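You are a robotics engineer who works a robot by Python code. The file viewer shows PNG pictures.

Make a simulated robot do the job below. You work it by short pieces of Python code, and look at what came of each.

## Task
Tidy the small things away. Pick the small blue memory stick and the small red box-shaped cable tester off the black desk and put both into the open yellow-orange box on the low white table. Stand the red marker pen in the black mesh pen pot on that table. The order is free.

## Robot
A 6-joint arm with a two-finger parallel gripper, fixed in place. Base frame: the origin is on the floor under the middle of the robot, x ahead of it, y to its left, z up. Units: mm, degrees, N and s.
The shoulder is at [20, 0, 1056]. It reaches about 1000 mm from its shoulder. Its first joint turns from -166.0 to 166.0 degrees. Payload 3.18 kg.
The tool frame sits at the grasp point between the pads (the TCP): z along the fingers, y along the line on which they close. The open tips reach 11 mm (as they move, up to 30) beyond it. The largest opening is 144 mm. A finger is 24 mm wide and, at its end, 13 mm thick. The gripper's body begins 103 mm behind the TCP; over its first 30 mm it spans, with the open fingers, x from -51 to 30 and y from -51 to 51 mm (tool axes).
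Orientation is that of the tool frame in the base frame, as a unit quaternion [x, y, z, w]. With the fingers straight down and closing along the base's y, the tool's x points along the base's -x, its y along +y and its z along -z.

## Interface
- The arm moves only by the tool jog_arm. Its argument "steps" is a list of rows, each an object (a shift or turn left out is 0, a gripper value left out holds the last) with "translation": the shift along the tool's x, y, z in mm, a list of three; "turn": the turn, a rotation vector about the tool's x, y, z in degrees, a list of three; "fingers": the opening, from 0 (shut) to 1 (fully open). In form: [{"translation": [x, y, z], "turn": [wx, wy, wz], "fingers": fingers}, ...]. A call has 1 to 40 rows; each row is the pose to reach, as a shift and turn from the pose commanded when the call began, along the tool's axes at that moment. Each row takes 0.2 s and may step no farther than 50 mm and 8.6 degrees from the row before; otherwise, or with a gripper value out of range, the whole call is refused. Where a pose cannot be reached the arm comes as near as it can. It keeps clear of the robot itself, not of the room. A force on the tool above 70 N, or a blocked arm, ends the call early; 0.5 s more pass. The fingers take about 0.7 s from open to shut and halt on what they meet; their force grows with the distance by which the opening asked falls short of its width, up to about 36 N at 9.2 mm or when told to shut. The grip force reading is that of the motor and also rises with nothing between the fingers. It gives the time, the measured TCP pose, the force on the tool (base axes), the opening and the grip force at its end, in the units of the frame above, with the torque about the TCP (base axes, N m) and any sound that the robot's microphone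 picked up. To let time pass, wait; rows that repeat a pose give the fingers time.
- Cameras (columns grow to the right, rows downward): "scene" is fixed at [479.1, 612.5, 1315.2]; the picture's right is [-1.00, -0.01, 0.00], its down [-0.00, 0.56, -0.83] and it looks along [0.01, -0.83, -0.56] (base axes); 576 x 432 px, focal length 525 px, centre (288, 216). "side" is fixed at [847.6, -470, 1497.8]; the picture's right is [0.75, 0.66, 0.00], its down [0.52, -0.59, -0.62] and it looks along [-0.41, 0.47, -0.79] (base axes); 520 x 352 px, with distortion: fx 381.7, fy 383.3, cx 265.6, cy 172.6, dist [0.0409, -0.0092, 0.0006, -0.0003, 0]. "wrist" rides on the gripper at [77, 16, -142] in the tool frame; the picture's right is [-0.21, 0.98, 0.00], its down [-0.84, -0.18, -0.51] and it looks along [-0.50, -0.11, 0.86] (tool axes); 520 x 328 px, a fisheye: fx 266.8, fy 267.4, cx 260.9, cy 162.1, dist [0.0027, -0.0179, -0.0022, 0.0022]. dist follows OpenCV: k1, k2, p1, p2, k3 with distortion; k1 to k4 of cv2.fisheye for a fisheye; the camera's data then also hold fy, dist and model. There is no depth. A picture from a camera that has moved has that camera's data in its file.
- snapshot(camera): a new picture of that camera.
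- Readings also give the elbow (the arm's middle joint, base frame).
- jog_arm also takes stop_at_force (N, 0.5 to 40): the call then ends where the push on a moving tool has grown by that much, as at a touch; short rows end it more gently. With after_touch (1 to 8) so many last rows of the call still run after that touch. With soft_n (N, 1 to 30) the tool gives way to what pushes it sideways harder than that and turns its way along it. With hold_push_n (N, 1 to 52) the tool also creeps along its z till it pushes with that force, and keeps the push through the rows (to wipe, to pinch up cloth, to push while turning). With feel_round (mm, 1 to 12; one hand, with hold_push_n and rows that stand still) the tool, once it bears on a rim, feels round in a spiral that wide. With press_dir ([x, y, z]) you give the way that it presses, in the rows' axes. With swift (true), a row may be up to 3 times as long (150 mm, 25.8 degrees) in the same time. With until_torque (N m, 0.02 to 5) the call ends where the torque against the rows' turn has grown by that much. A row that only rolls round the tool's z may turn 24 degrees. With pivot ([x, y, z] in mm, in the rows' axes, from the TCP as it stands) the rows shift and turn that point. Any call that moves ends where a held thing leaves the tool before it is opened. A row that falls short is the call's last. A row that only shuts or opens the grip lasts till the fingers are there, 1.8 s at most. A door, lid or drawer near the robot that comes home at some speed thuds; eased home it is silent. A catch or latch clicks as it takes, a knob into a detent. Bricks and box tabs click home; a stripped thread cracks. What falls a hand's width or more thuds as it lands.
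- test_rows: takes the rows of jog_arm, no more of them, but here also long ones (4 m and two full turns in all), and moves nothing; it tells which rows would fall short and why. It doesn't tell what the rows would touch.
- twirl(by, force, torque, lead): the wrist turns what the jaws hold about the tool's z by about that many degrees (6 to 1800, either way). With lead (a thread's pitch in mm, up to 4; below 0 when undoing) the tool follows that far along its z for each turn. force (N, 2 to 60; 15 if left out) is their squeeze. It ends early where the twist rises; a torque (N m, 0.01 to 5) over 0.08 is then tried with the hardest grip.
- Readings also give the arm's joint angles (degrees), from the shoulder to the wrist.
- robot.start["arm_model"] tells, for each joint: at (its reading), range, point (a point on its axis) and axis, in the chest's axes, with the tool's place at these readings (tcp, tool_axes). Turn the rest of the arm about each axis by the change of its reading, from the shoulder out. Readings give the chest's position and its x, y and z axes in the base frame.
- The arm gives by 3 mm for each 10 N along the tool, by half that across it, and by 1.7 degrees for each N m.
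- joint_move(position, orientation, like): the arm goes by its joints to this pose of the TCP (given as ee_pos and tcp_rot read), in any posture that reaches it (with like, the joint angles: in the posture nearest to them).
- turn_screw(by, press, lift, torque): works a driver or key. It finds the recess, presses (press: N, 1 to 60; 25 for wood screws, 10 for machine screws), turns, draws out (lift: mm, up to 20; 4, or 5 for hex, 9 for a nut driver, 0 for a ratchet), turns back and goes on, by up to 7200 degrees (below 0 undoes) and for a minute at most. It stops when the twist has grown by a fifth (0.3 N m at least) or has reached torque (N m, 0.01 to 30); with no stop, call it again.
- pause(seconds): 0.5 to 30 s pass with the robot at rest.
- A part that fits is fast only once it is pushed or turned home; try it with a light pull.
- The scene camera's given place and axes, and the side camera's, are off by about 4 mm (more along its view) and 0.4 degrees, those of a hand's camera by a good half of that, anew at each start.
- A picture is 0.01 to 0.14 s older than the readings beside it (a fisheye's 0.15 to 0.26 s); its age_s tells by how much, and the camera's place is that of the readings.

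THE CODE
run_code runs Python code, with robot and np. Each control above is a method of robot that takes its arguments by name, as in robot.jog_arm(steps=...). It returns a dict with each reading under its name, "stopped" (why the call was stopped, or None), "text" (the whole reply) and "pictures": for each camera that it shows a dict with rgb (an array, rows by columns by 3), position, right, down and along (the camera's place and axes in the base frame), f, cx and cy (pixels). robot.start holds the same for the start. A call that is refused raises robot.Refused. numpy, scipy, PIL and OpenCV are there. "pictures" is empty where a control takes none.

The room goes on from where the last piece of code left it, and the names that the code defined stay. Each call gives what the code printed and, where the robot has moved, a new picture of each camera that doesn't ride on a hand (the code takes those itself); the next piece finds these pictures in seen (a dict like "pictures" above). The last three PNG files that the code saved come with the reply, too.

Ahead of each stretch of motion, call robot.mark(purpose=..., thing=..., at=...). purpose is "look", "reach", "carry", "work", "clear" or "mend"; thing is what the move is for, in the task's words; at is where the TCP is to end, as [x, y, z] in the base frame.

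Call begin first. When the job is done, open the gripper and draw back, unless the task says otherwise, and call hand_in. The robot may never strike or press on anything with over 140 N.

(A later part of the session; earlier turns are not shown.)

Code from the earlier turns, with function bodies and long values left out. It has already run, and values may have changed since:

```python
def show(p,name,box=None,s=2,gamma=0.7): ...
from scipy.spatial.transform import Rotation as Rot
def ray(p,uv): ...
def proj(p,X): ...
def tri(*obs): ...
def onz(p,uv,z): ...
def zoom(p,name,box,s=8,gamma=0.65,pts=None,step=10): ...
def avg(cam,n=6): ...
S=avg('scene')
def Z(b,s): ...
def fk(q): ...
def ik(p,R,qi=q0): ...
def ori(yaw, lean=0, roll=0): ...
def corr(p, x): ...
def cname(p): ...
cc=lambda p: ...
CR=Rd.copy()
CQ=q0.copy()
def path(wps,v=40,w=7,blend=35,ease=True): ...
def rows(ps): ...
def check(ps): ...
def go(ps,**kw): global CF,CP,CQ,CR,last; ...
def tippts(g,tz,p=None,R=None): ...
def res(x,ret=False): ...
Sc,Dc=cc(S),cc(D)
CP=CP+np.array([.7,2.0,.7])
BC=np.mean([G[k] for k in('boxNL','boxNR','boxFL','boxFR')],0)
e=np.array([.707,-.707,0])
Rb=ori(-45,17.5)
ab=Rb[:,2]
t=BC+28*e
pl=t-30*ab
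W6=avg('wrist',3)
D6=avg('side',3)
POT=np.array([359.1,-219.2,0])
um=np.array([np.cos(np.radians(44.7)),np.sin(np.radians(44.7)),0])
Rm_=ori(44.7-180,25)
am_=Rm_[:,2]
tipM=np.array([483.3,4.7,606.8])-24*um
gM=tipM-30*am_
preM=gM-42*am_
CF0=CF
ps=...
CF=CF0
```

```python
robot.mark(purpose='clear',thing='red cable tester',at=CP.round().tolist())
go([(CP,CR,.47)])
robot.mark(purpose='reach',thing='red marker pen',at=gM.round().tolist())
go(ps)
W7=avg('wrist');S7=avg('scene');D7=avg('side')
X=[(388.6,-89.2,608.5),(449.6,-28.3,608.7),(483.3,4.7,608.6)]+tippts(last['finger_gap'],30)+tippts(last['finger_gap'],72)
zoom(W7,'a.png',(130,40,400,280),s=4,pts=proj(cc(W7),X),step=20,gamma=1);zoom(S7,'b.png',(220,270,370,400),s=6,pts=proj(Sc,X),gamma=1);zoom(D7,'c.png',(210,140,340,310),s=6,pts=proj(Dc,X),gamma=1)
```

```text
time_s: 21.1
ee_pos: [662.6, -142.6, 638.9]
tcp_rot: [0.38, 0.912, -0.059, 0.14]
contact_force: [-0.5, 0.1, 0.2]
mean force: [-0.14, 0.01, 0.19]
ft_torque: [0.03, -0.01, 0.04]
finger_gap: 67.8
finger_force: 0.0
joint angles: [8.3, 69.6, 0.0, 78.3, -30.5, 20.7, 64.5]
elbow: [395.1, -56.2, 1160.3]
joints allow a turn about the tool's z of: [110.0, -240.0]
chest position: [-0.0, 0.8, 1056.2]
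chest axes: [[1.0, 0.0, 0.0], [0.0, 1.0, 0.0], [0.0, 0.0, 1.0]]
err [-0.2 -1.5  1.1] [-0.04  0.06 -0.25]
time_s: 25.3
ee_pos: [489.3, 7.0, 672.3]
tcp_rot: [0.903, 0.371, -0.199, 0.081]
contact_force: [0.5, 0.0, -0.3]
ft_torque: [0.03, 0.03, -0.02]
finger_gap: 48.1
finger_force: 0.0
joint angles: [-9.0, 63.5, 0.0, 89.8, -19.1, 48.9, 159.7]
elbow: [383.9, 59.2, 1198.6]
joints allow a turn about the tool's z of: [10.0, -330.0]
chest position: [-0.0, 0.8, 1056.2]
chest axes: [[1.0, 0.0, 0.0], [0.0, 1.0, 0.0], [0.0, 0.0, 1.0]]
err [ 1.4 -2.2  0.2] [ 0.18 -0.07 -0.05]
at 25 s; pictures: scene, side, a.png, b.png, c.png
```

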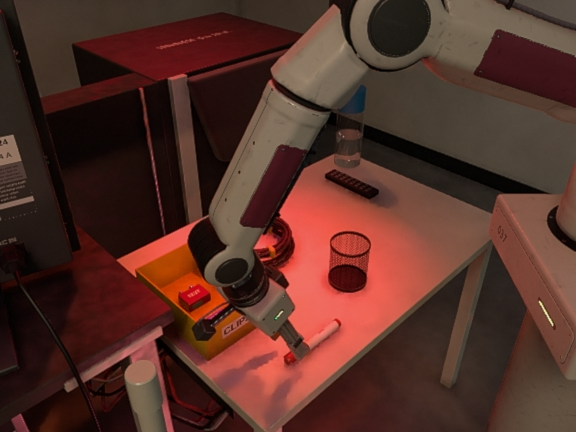

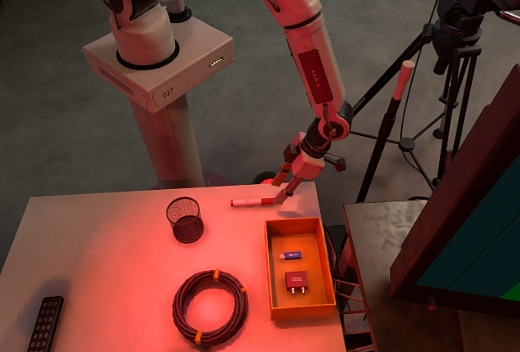

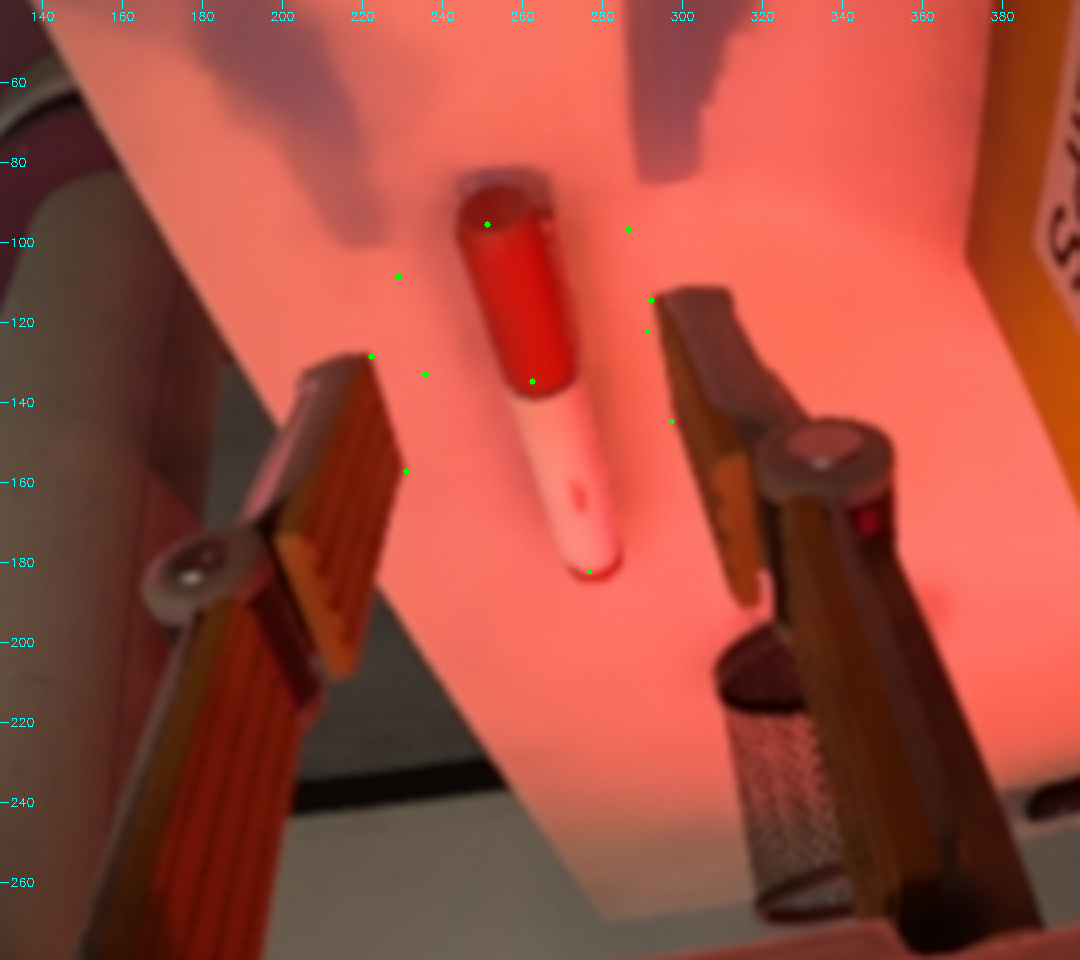

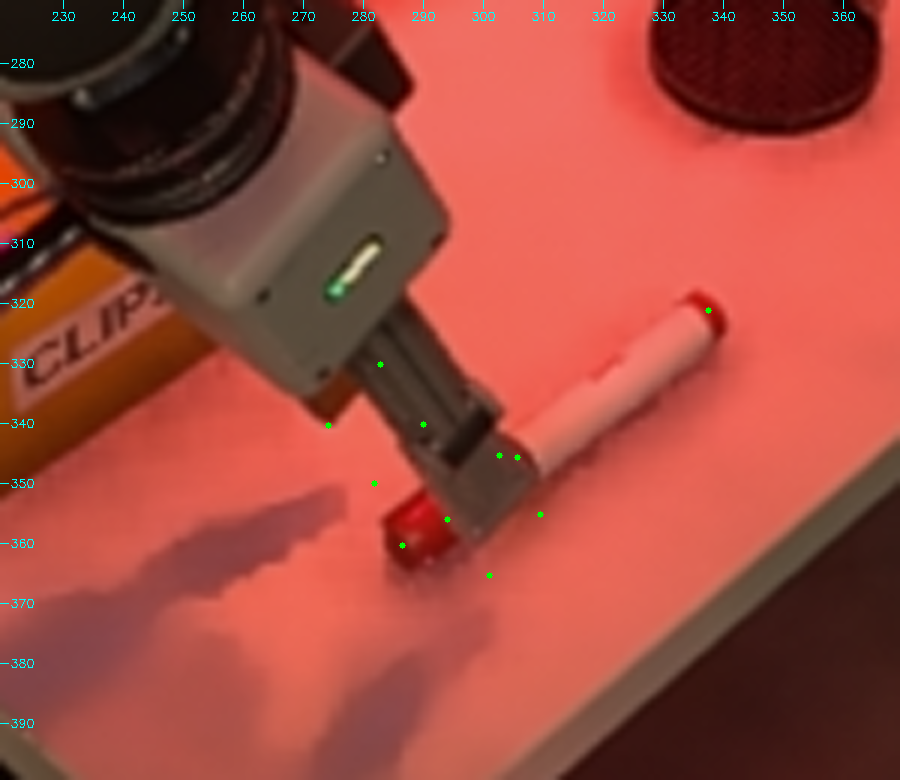

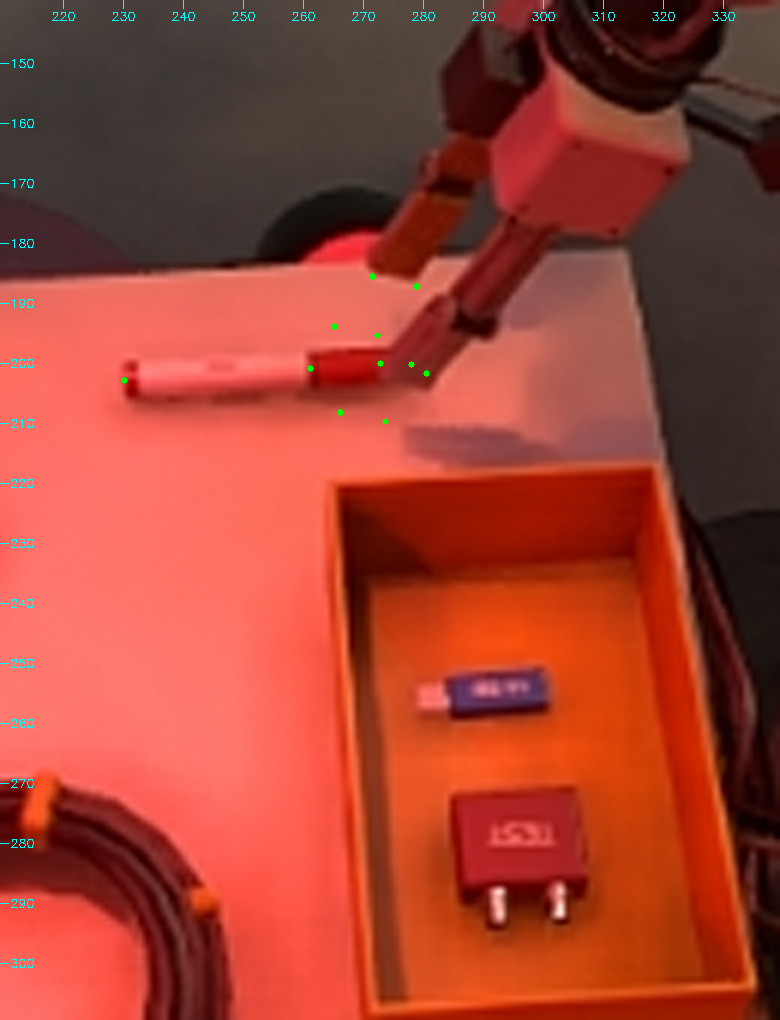

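```python
gM=gM+Rm_[:,1]*1.5+[0,0,-.6]
ps=path([(gM,Rm_,.33)],v=20);ps+=[(gM,Rm_,12.2/144)]
go(ps)
W8=avg('wrist',3);S8=avg('scene',3);D8=avg('side',3)
zoom(W8,'a.png',(170,60,360,240),s=5,step=20,gamma=1);zoom(S8,'b.png',(240,290,360,400),s=7,gamma=1);zoom(D8,'c.png',(210,150,320,240),s=8,gamma=1)
```

```text
time_s: 27.5
ee_pos: [476.5, -5.5, 632.6]
tcp_rot: [0.903, 0.371, -0.199, 0.081]
contact_force: [-0.4, -0.6, 0.1]
ft_torque: [0.0, -0.01, -0.01]
finger_gap: 20.3
finger_force: 25.4
joint angles: [-7.9, 67.5, 0.0, 90.2, -21.1, 44.6, 161.1]
elbow: [394.0, 52.3, 1171.2]
joints allow a turn about the tool's z of: [10.0, -330.0]
chest position: [-0.0, 0.8, 1056.2]
chest axes: [[1.0, 0.0, 0.0], [0.0, 1.0, 0.0], [0.0, 0.0, 1.0]]
err [ 0.2 -1.2 -0.8] [ 0.18 -0.07 -0.05]
at 28 s; pictures: scene, side, a.png, b.png, c.png
```

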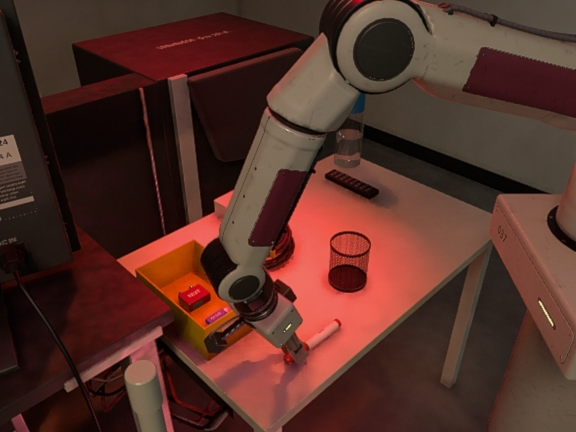

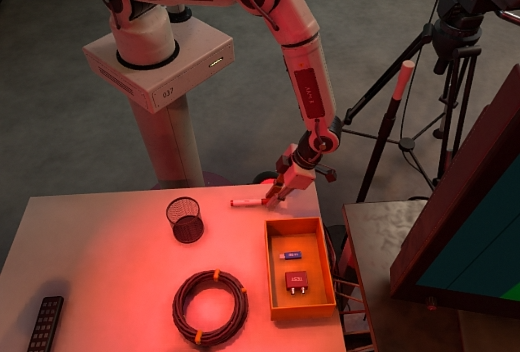

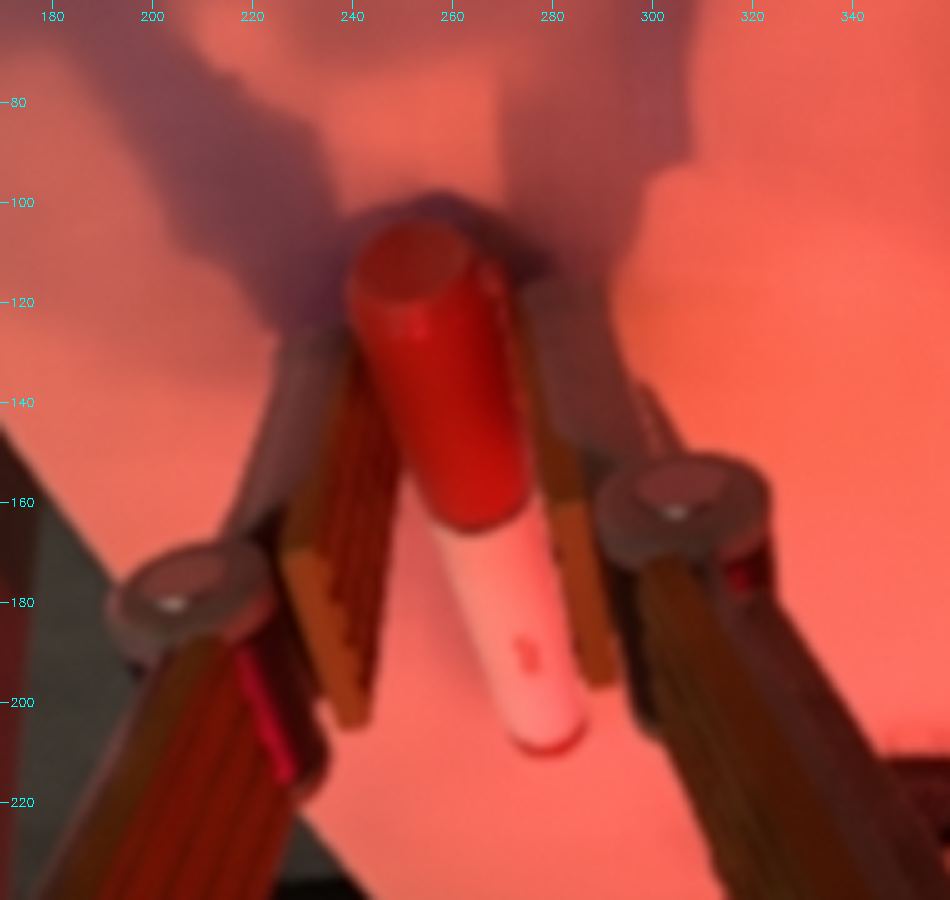

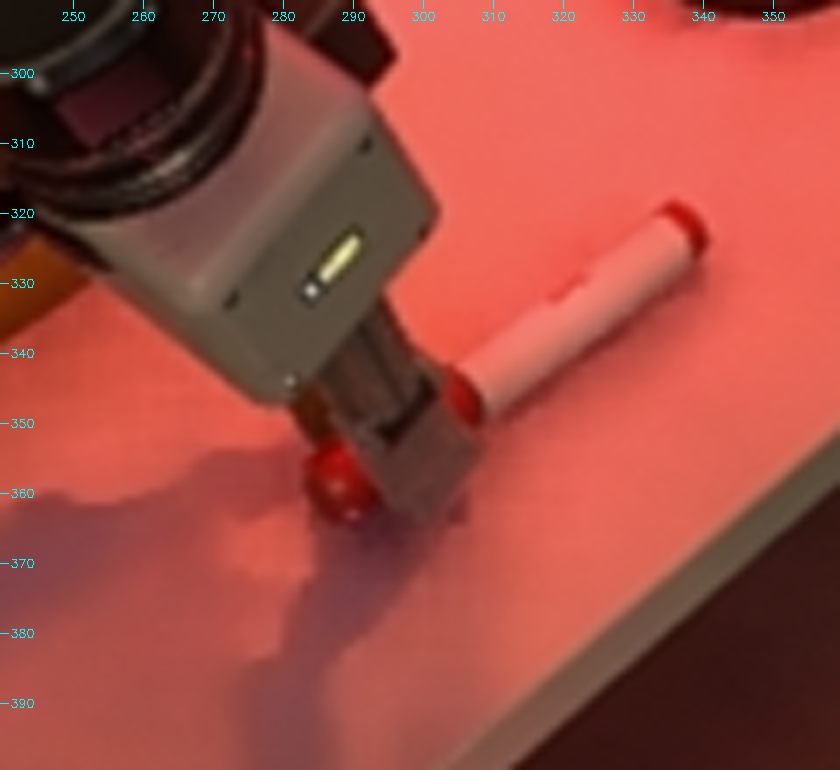

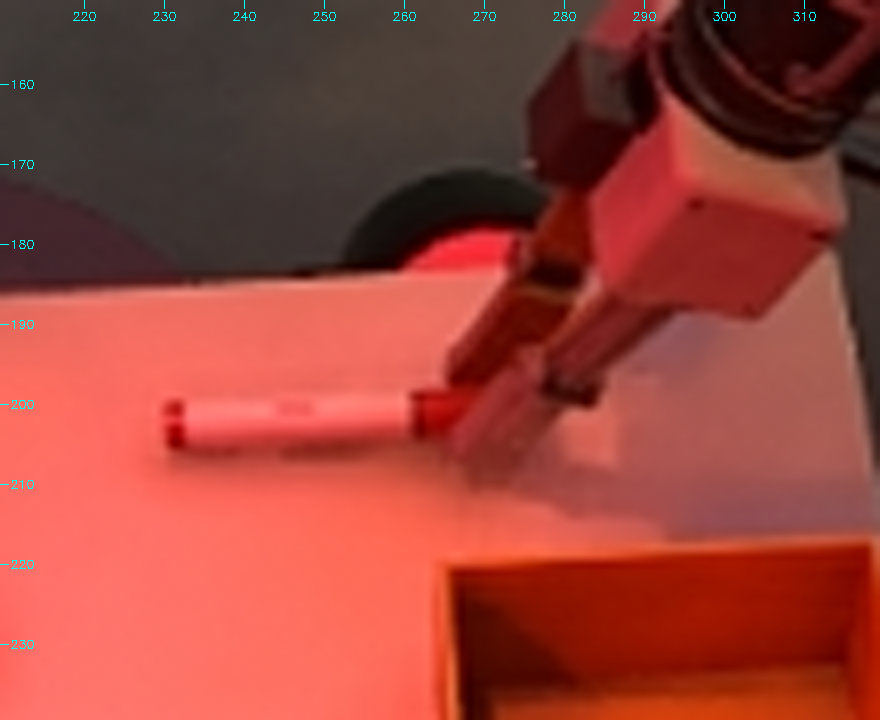

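```python
tail_t=CR.T@(np.array([388.6,-89.2,608.3])-np.array(last['ee_pos']));cap_t=CR.T@(np.array([483.8,4.5,608.6])-np.array(last['ee_pos']));print(tail_t,cap_t)
yp=27;up=np.array([np.cos(np.radians(yp)),np.sin(np.radians(yp)),0])
Rp=ori(yp-180,-52)
ov=POT-2*up+[0,0,712]-Rp@tail_t
ps=path([(CP+[-4,-4,60],ori(44.7-180,22),CF),(np.array([415,-115,815]),ori(36-180,-15),CF),(ov+[4,8,18],ori(yp+1-180,-48),CF),(ov,Rp,CF)],v=34,w=6,blend=50)
q=CQ
for p,R,f in ps:
    q,e_=ik(p,R,q);tl=p+R@tail_t;print(p.round(),q,'tail',tl.round(),round(np.linalg.norm((tl-POT)[:2])),'wrist',fk(q)[2][5].round())
print(robot.test_rows(steps=rows(ps))['text'])
```

```text
[-99.71391705  -2.33447841  73.30944658] [21.22044186 -1.97321341 16.5858155 ]
[476.  -5. 642.] [ -7.8  66.2   0.   91.3 -20.9  44.5 160.9] tail [388. -88. 616.] 134 wrist [555.  73. 884.]
[474.  -7. 666.] [ -7.3  62.4   0.   94.6 -20.3  43.9 159.9] tail [387. -90. 638.] 132 wrist [549.  68. 910.]
[470. -13. 694.] [ -5.8  57.1   0.   99.7 -19.5  41.1 158.3] tail [383. -95. 660.] 127 wrist [536.  52. 943.]
[462. -27. 715.] [ -2.7  51.8   0.  106.4 -18.3  34.9 155.7] tail [ 376. -105.  671.] 116 wrist [513.  23. 971.]
[453. -43. 733.] [  1.3  46.8   0.  112.9 -15.5  28.  151. ] tail [ 370. -116.  678.] 104 wrist [486. -11. 995.]
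[445. -60. 752.] [  5.8  42.2   0.  118.5  -9.5  22.  142.6] tail [ 364. -127.  686.] 93 wrist [ 458.  -44. 1017.]
[436. -76. 770.] [ 10.8  38.    0.  123.4   2.4  17.2 127.8] tail [ 359. -136.  694.] 83 wrist [ 429.  -78. 1036.]
[427. -92. 789.] [ 16.2  34.2   0.  127.3  21.8  14.9 105. ] tail [ 355. -146.  704.] 73 wrist [ 400. -110. 1053.]
[ 419. -108.  805.] [ 22.   31.3   0.  130.5  44.2  15.4  78.9] tail [ 352. -155.  711.] 64 wrist [ 371. -142. 1065.]
[ 410. -125.  817.] [ 28.1  29.6   0.  133.1  62.6  18.2  56.5] tail [ 351. -165.  716.] 55 wrist [ 341. -172. 1069.]
[ 402. -141.  825.] [ 34.4  29.    0.  135.1  75.   22.7  39.7] tail [ 350. -174.  718.] 46 wrist [ 311. -200. 1069.]
[ 393. -158.  832.] [ 40.9  29.4   0.  136.5  81.7  28.3  28.3] tail [ 350. -184.  719.] 36 wrist [ 281. -226. 1063.]
[ 385. -175.  839.] [ 47.3  30.4   0.  137.   84.2  34.5  21.1] tail [ 351. -194.  721.] 27 wrist [ 252. -252. 1056.]
[ 376. -191.  845.] [ 53.4  32.1   0.  136.8  84.3  40.7  16.5] tail [ 352. -204.  725.] 17 wrist [ 225. -276. 1046.]
[ 368. -208.  852.] [ 59.2  34.2   0.  135.9  83.2  46.8  13.4] tail [ 353. -213.  729.] 8 wrist [ 198. -299. 1035.]
[ 363. -218.  842.] [ 62.8  38.4   0.  135.   84.5  50.9   8.5] tail [ 356. -219.  718.] 3 wrist [ 180. -312. 1011.]
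[ 362. -221.  836.] [ 63.9  40.3   0.  134.6  85.2  52.3   6.4] tail [ 357. -220.  712.] 2 wrist [ 175. -316. 1000.]
every row is in reach
at 28 s; pictures: scene, side
```

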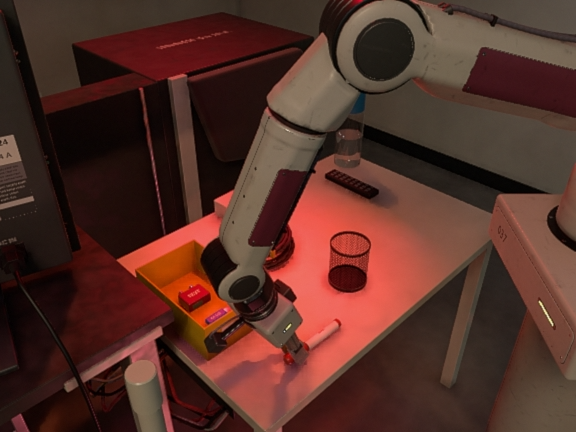

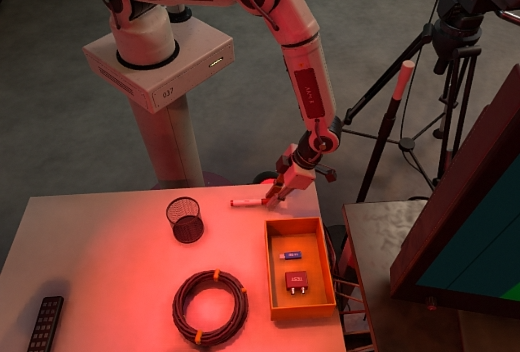

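```python
ps=path([(CP+[-4,-4,70],ori(44.7-180,22),CF),(np.array([415,-115,838]),ori(36-180,-15),CF),(ov+[4,8,18],ori(yp+1-180,-48),CF),(ov,Rp,CF)],v=32,w=5.2,blend=50)
robot.mark(purpose='carry',thing='red marker pen',at=(ov-[0,0,105]).round().tolist())
go(ps)
W9=avg('wrist',4);S9=avg('scene',4);D9=avg('side',4)
Rn=Rot.from_quat(last['tcp_rot']).as_matrix();pn=np.array(last['ee_pos'])
X=[pn+Rn@tail_t,pn+Rn@cap_t]+[POT+[40*np.cos(t),40*np.sin(t),692] for t in np.arange(8)*np.pi/4]+[POT+[0,0,603]]
zoom(W9,'a.png',(150,70,400,300),s=4,step=20,gamma=1,pts=proj(cc(W9),X));zoom(S9,'b.png',(290,130,430,310),s=5,gamma=1,pts=proj(Sc,X));zoom(D9,'c.png',(100,130,240,260),s=7,gamma=1,pts=proj(Dc,X))
```

```text
time_s: 32.0
ee_pos: [361.8, -221.9, 834.5]
tcp_rot: [0.875, 0.21, 0.425, -0.102]
contact_force: [0.7, -0.2, -0.1]
ft_torque: [0.0, 0.01, -0.01]
finger_gap: 20.3
finger_force: 25.1
joint angles: [63.8, 40.4, 0.0, 134.5, 85.3, 52.1, 6.3]
elbow: [144.1, -254.2, 1332.4]
joints allow a turn about the tool's z of: [160.0, -170.0]
chest position: [-0.0, 0.8, 1056.2]
chest axes: [[1.0, 0.0, 0.0], [0.0, 1.0, 0.0], [0.0, 0.0, 1.0]]
err [ 0.2 -1.4 -1.2] [-0.08  0.17 -0.01]
at 32 s; pictures: scene, side, a.png, b.png, c.png
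```

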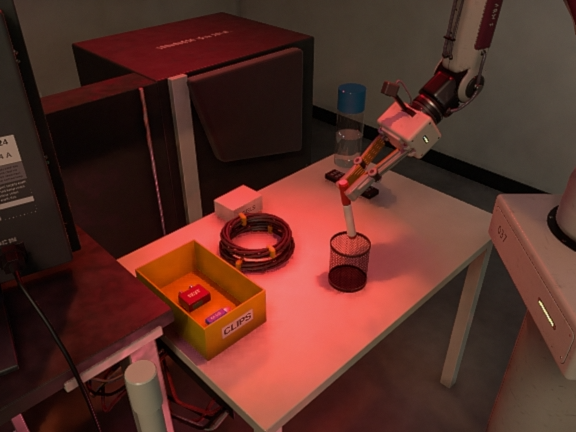

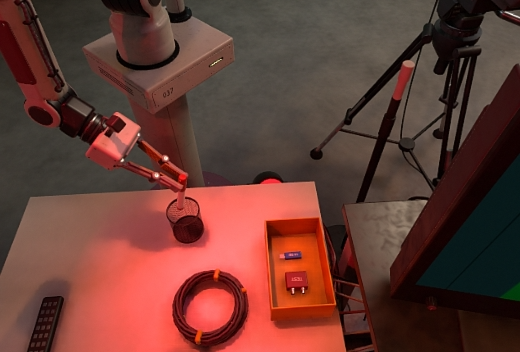

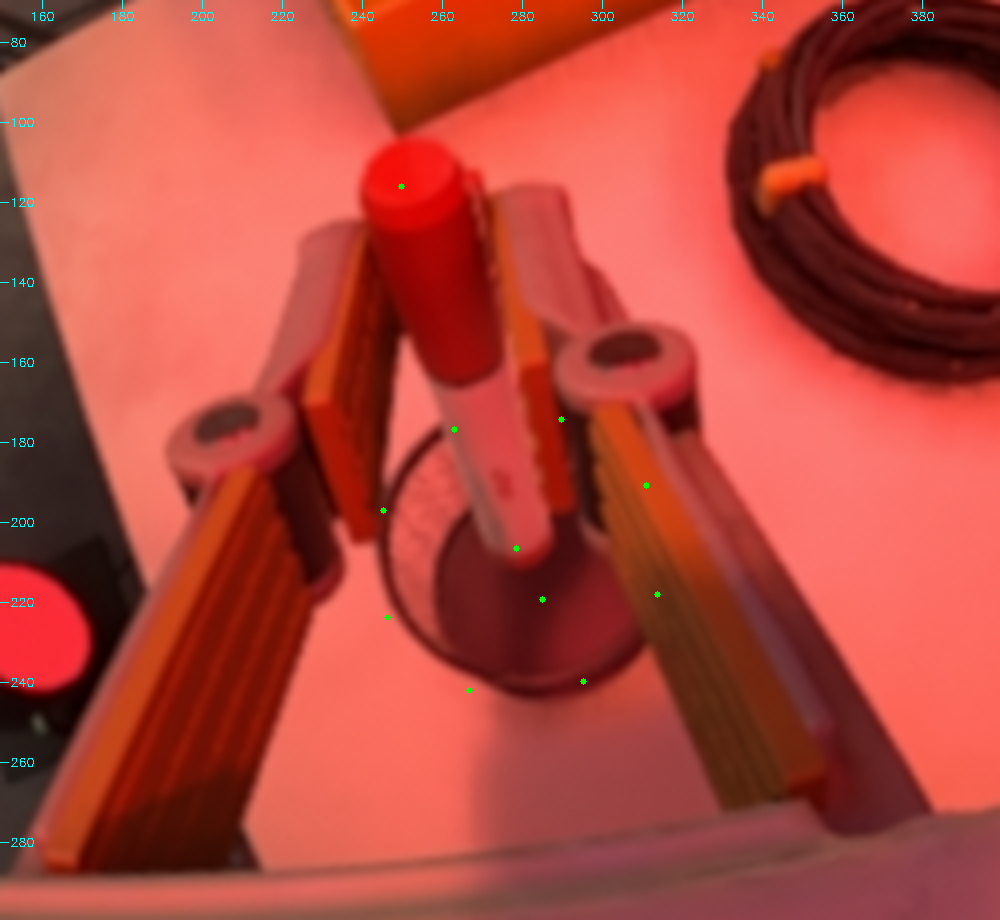

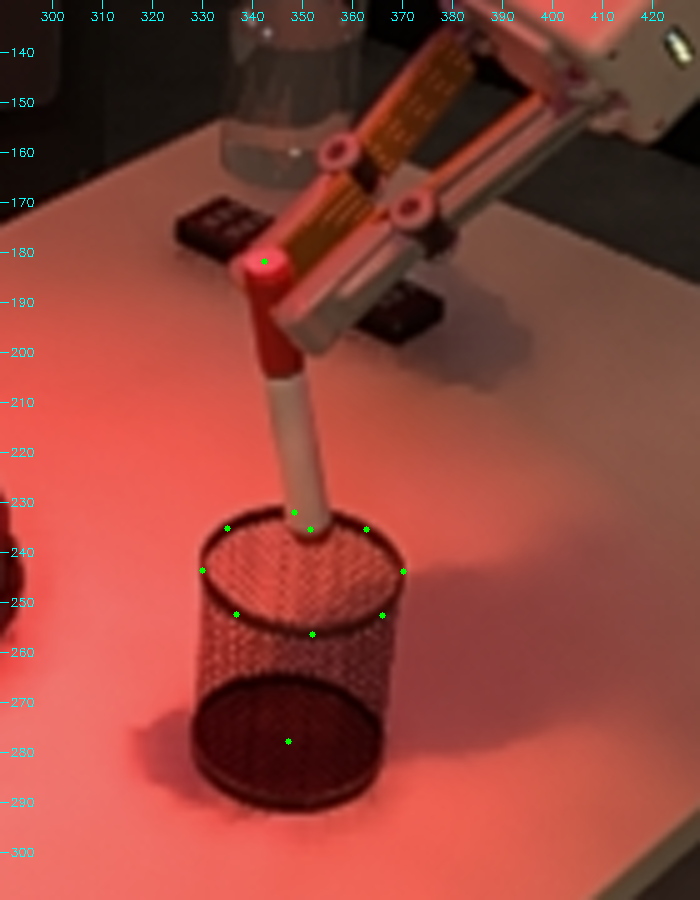

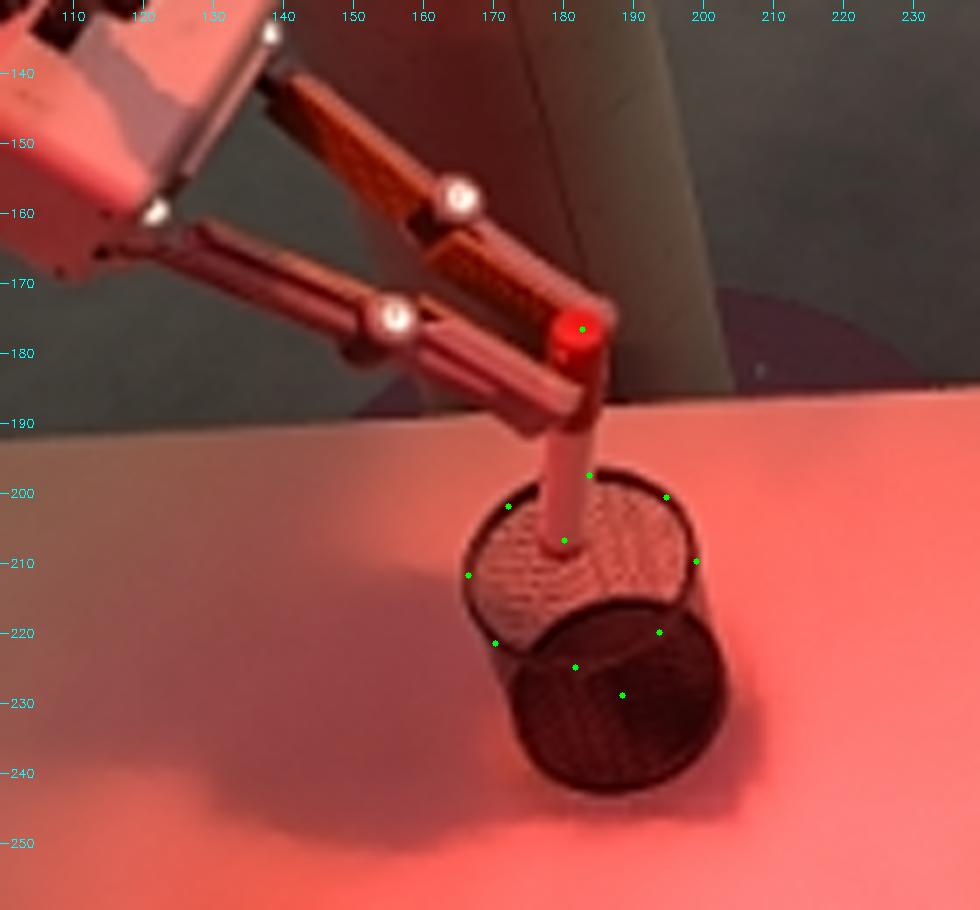

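```python
dn=CP+[0,0,-104.5]+1.5*up
ps=path([(dn+[0,0,3],Rp,CF)],v=26)+[(dn,Rp,CF)]
go(ps)
W9=avg('wrist',4);S9=avg('scene',4);D9=avg('side',4)
zoom(W9,'a.png',(150,70,400,300),s=4,step=20,gamma=.8);zoom(S9,'b.png',(300,180,420,310),s=7,gamma=.7);zoom(D9,'c.png',(120,160,230,260),s=8,gamma=.7)
```

```text
time_s: 33.8
ee_pos: [363.9, -219.8, 730.1]
tcp_rot: [0.875, 0.21, 0.425, -0.102]
contact_force: [0.6, 0.3, -1.1]
ft_torque: [0.05, -0.01, -0.04]
finger_gap: 20.3
finger_force: 25.1
joint angles: [63.5, 57.7, 0.0, 128.9, 94.7, 52.0, -8.3]
elbow: [179.5, -314.1, 1233.1]
joints allow a turn about the tool's z of: [180.0, -160.0]
chest position: [-0.0, 0.8, 1056.2]
chest axes: [[1.0, 0.0, 0.0], [0.0, 1.0, 0.0], [0.0, 0.0, 1.0]]
err [ 1.   0.1 -1.1] [-0.08  0.17 -0.01]
at 34 s; pictures: scene, side, a.png, b.png, c.png
```

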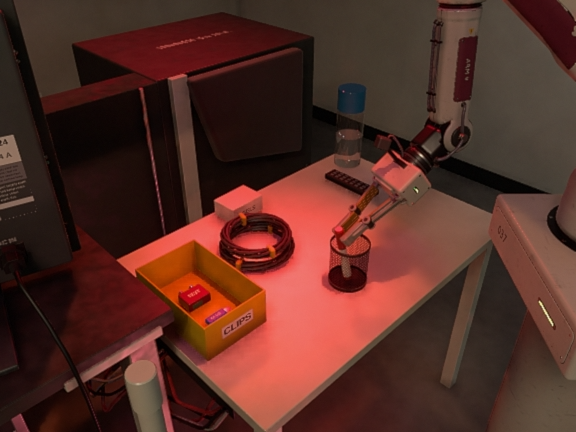

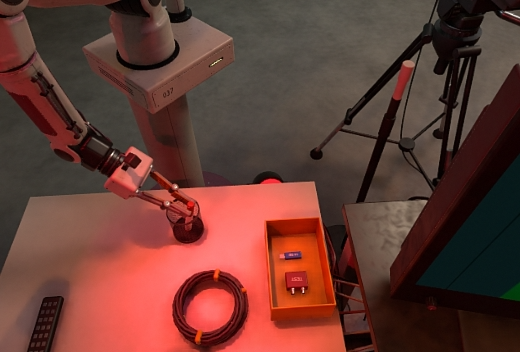

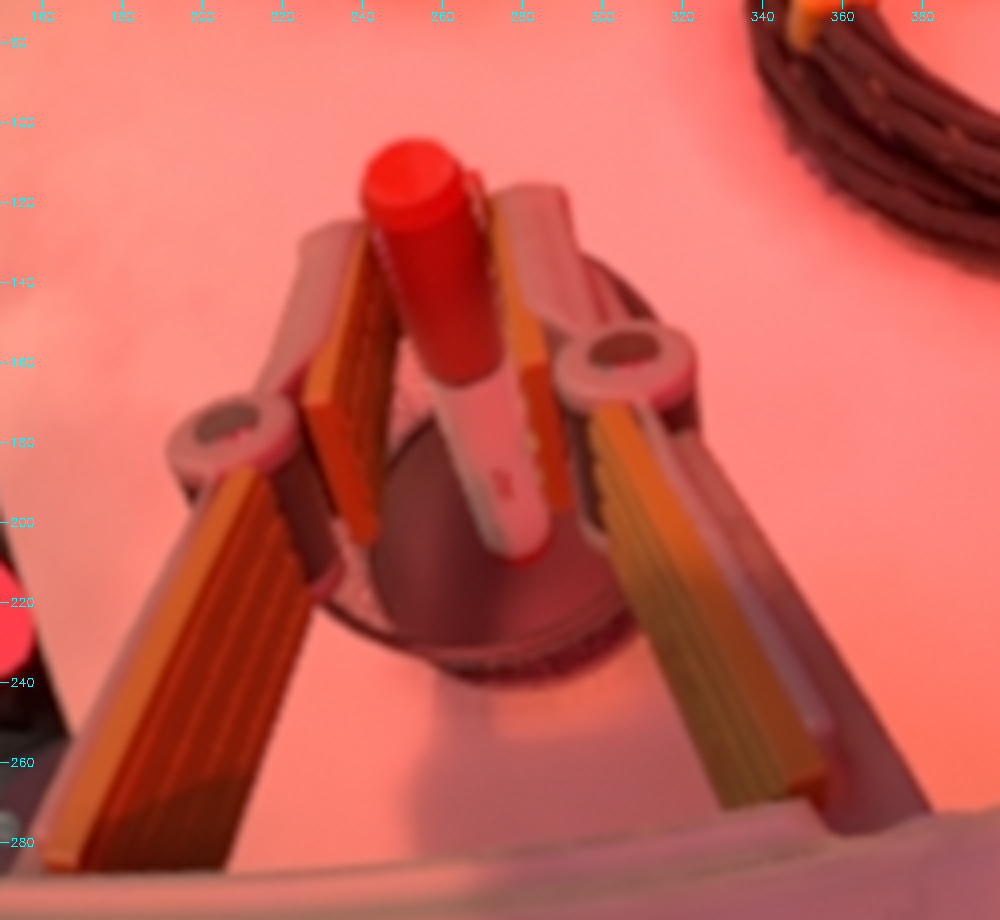

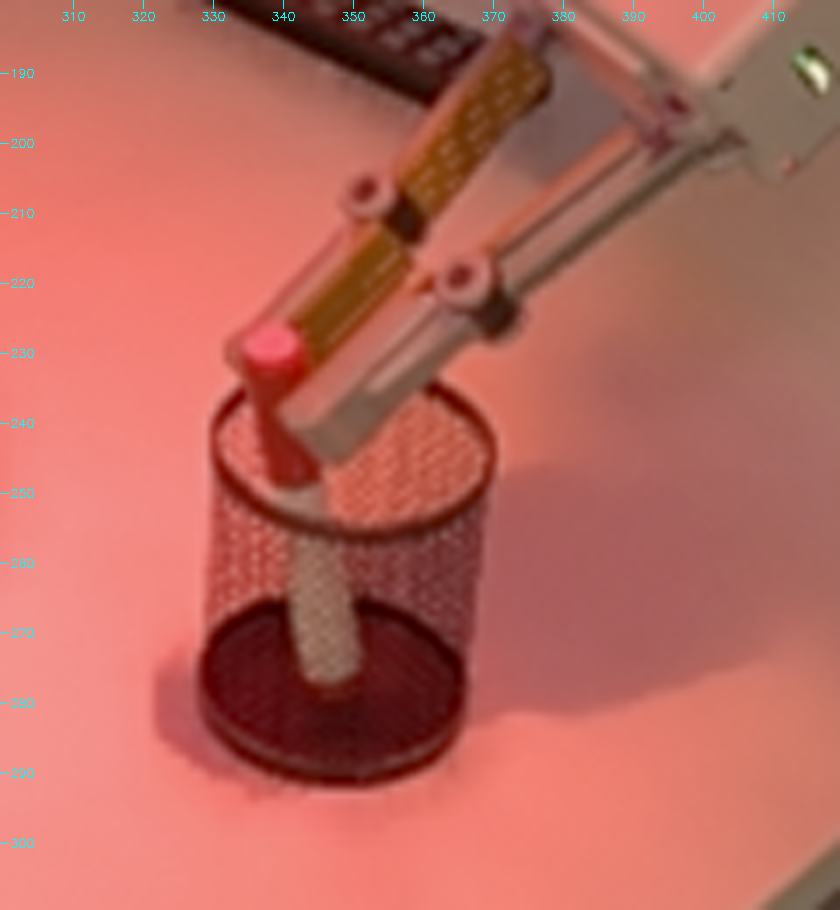

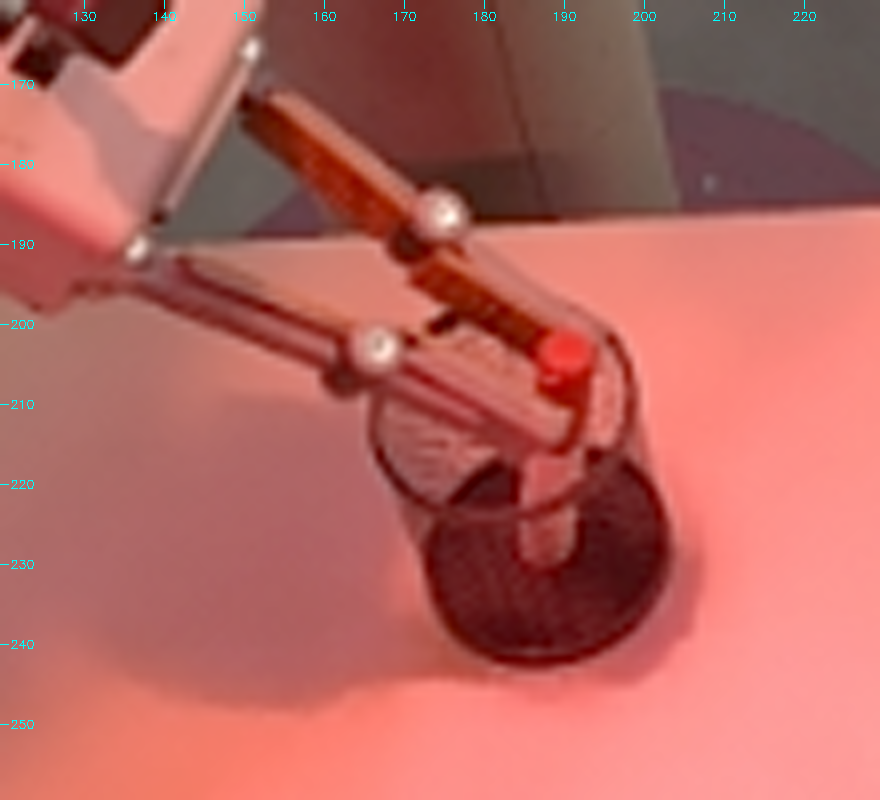

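```python
back=CP-45*Rp[:,2]+[0,0,12];end=back+[-8,-4,85]
robot.mark(purpose='clear',thing='red marker pen',at=end.round().tolist())
go([(CP,CR,.29)])
ps=path([(back,ori(yp-180,-51),.5),(end,ori(yp-180,-46),1.0)],v=30,blend=35)
check(ps)
go(ps)
W10=avg('wrist',4);S10=avg('scene',4);D10=avg('side',4)
zoom(S10,'a.png',(120,190,420,380),s=3.6,gamma=.7,step=20);zoom(D10,'b.png',(150,170,350,330),s=5,gamma=.7,step=20)
df=np.abs(S10['rgb'].astype(int)-S['rgb']).clip(0,85).astype(np.uint8)*3
show(df,'c.png',gamma=1)
```

```text
time_s: 34.6
ee_pos: [363.8, -219.9, 730.0]
tcp_rot: [0.875, 0.21, 0.425, -0.102]
contact_force: [-1.0, 0.9, -0.2]
mean force: [0.3, 0.08, 0.13]
ft_torque: [-0.01, 0.01, 0.02]
finger_gap: 42.5
finger_force: 0.0
joint angles: [63.5, 57.7, 0.0, 128.9, 94.7, 52.0, -8.3]
elbow: [179.5, -314.1, 1233.1]
joints allow a turn about the tool's z of: [180.0, -160.0]
chest position: [-0.0, 0.8, 1056.2]
chest axes: [[1.0, 0.0, 0.0], [0.0, 1.0, 0.0], [0.0, 0.0, 1.0]]
err [ 0.9 -0.  -1.2] [-0.08  0.17 -0.01]
[ 359. -222.  736.] [ 64.3  56.8   0.  129.4  93.6  52.   -8. ] 0.0 0.32
[ 346. -228.  752.] [ 66.4  54.1   0.  130.5  90.3  51.4  -5.9] 0.0 0.4
[ 334. -235.  775.] [ 68.3  49.8   0.  132.   86.2  50.5  -2.3] 0.0 0.52
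[ 329. -237.  801.] [ 68.6  44.6   0.  133.4  82.8  49.5   2.5] 0.0 0.68
[ 326. -239.  828.] [ 68.2  39.    0.  134.6  79.1  48.5   8.5] 0.0 0.84
[ 324. -240.  849.] [ 68.   34.9   0.  135.1  75.8  48.1  13.5] 0.0 0.96
[ 323. -240.  856.] [ 67.9  33.5   0.  135.2  74.7  48.   15.3] 0.0 1.0
every row is in reach
time_s: 36.4
ee_pos: [325.4, -238.7, 854.8]
tcp_rot: [0.896, 0.214, 0.378, -0.09]
contact_force: [0.5, -0.7, 0.3]
ft_torque: [0.0, 0.01, -0.02]
finger_gap: 144.1
finger_force: 0.1
joint angles: [67.6, 33.5, 0.0, 135.4, 75.3, 47.7, 14.9]
elbow: [114.3, -232.8, 1362.1]
joints allow a turn about the tool's z of: [150.0, -180.0]
chest position: [-0.0, 0.8, 1056.2]
chest axes: [[1.0, 0.0, 0.0], [0.0, 1.0, 0.0], [0.0, 0.0, 1.0]]
err [ 2.1  1.3 -1.1] [-0.14  0.22 -0.15]
at 36 s; pictures: scene, side, a.png, b.png, c.png
```

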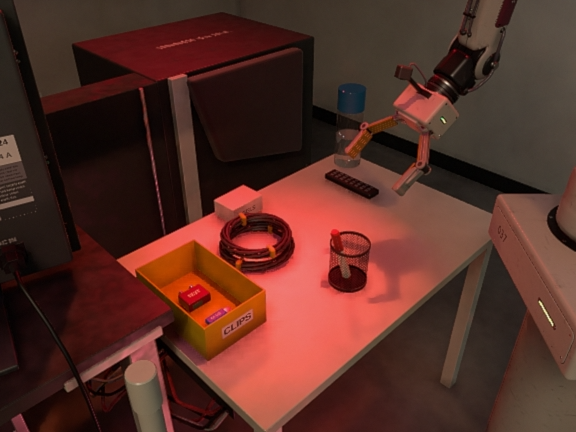

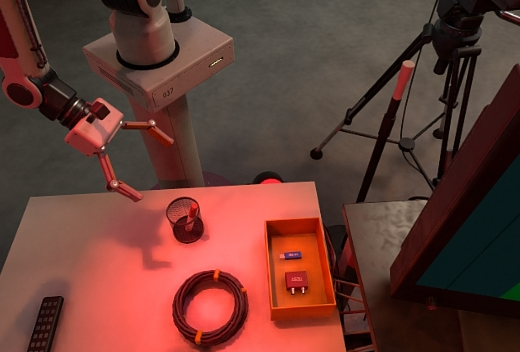

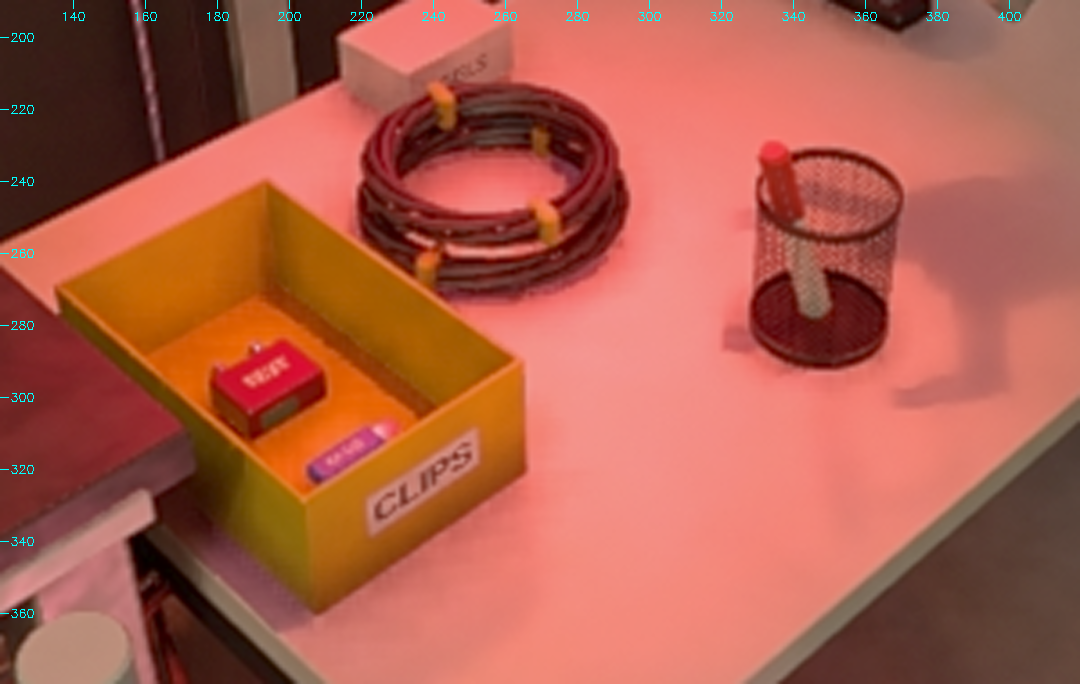

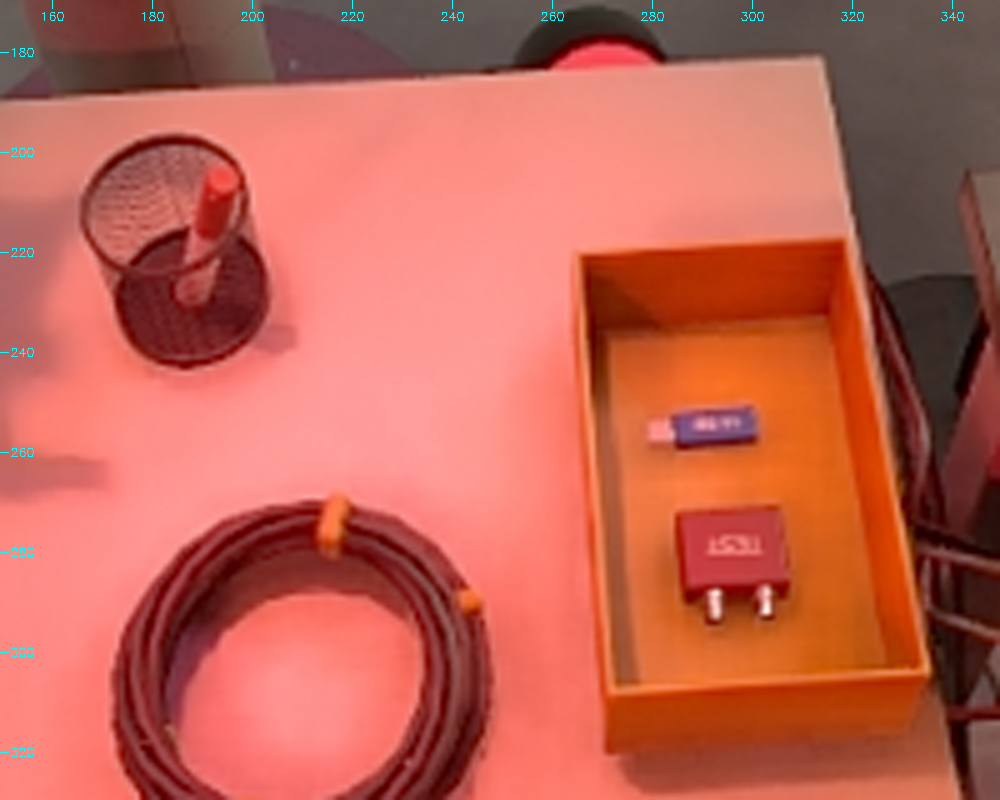

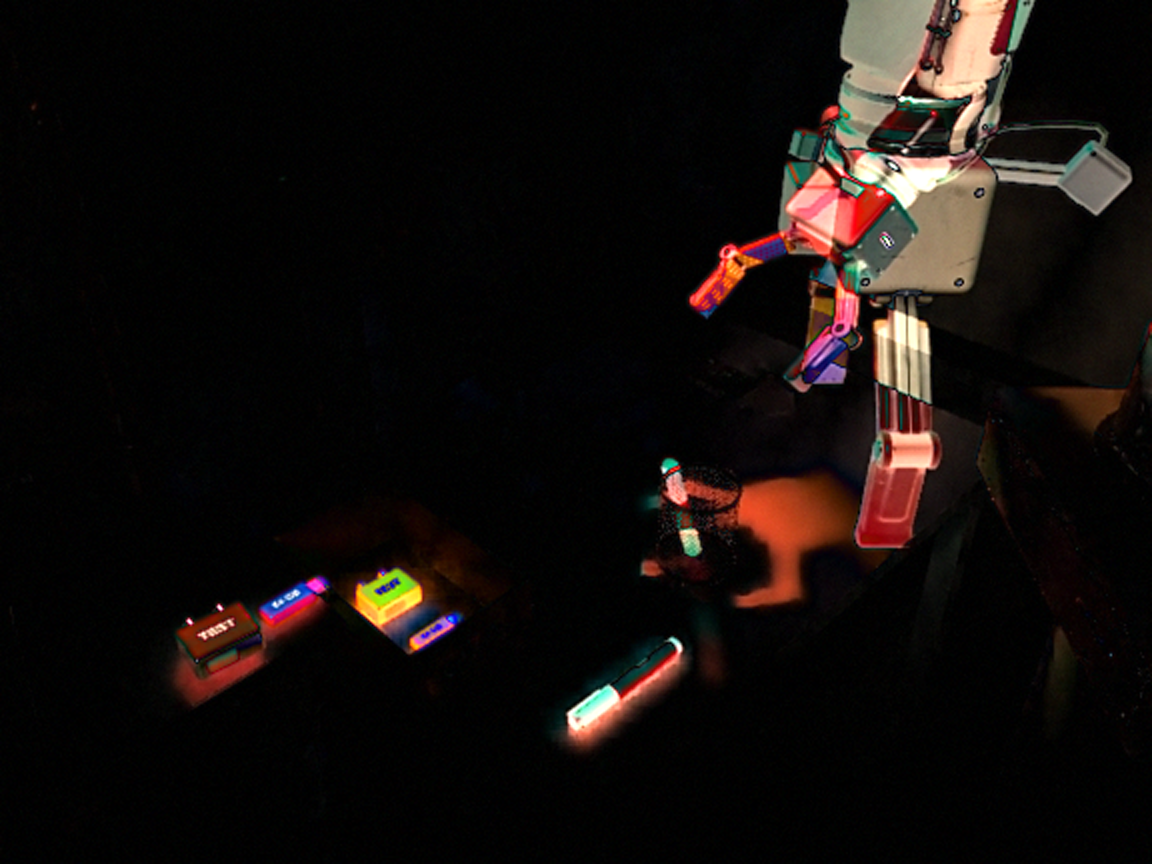

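Request:
hand_in()

```text
Handed in.
```

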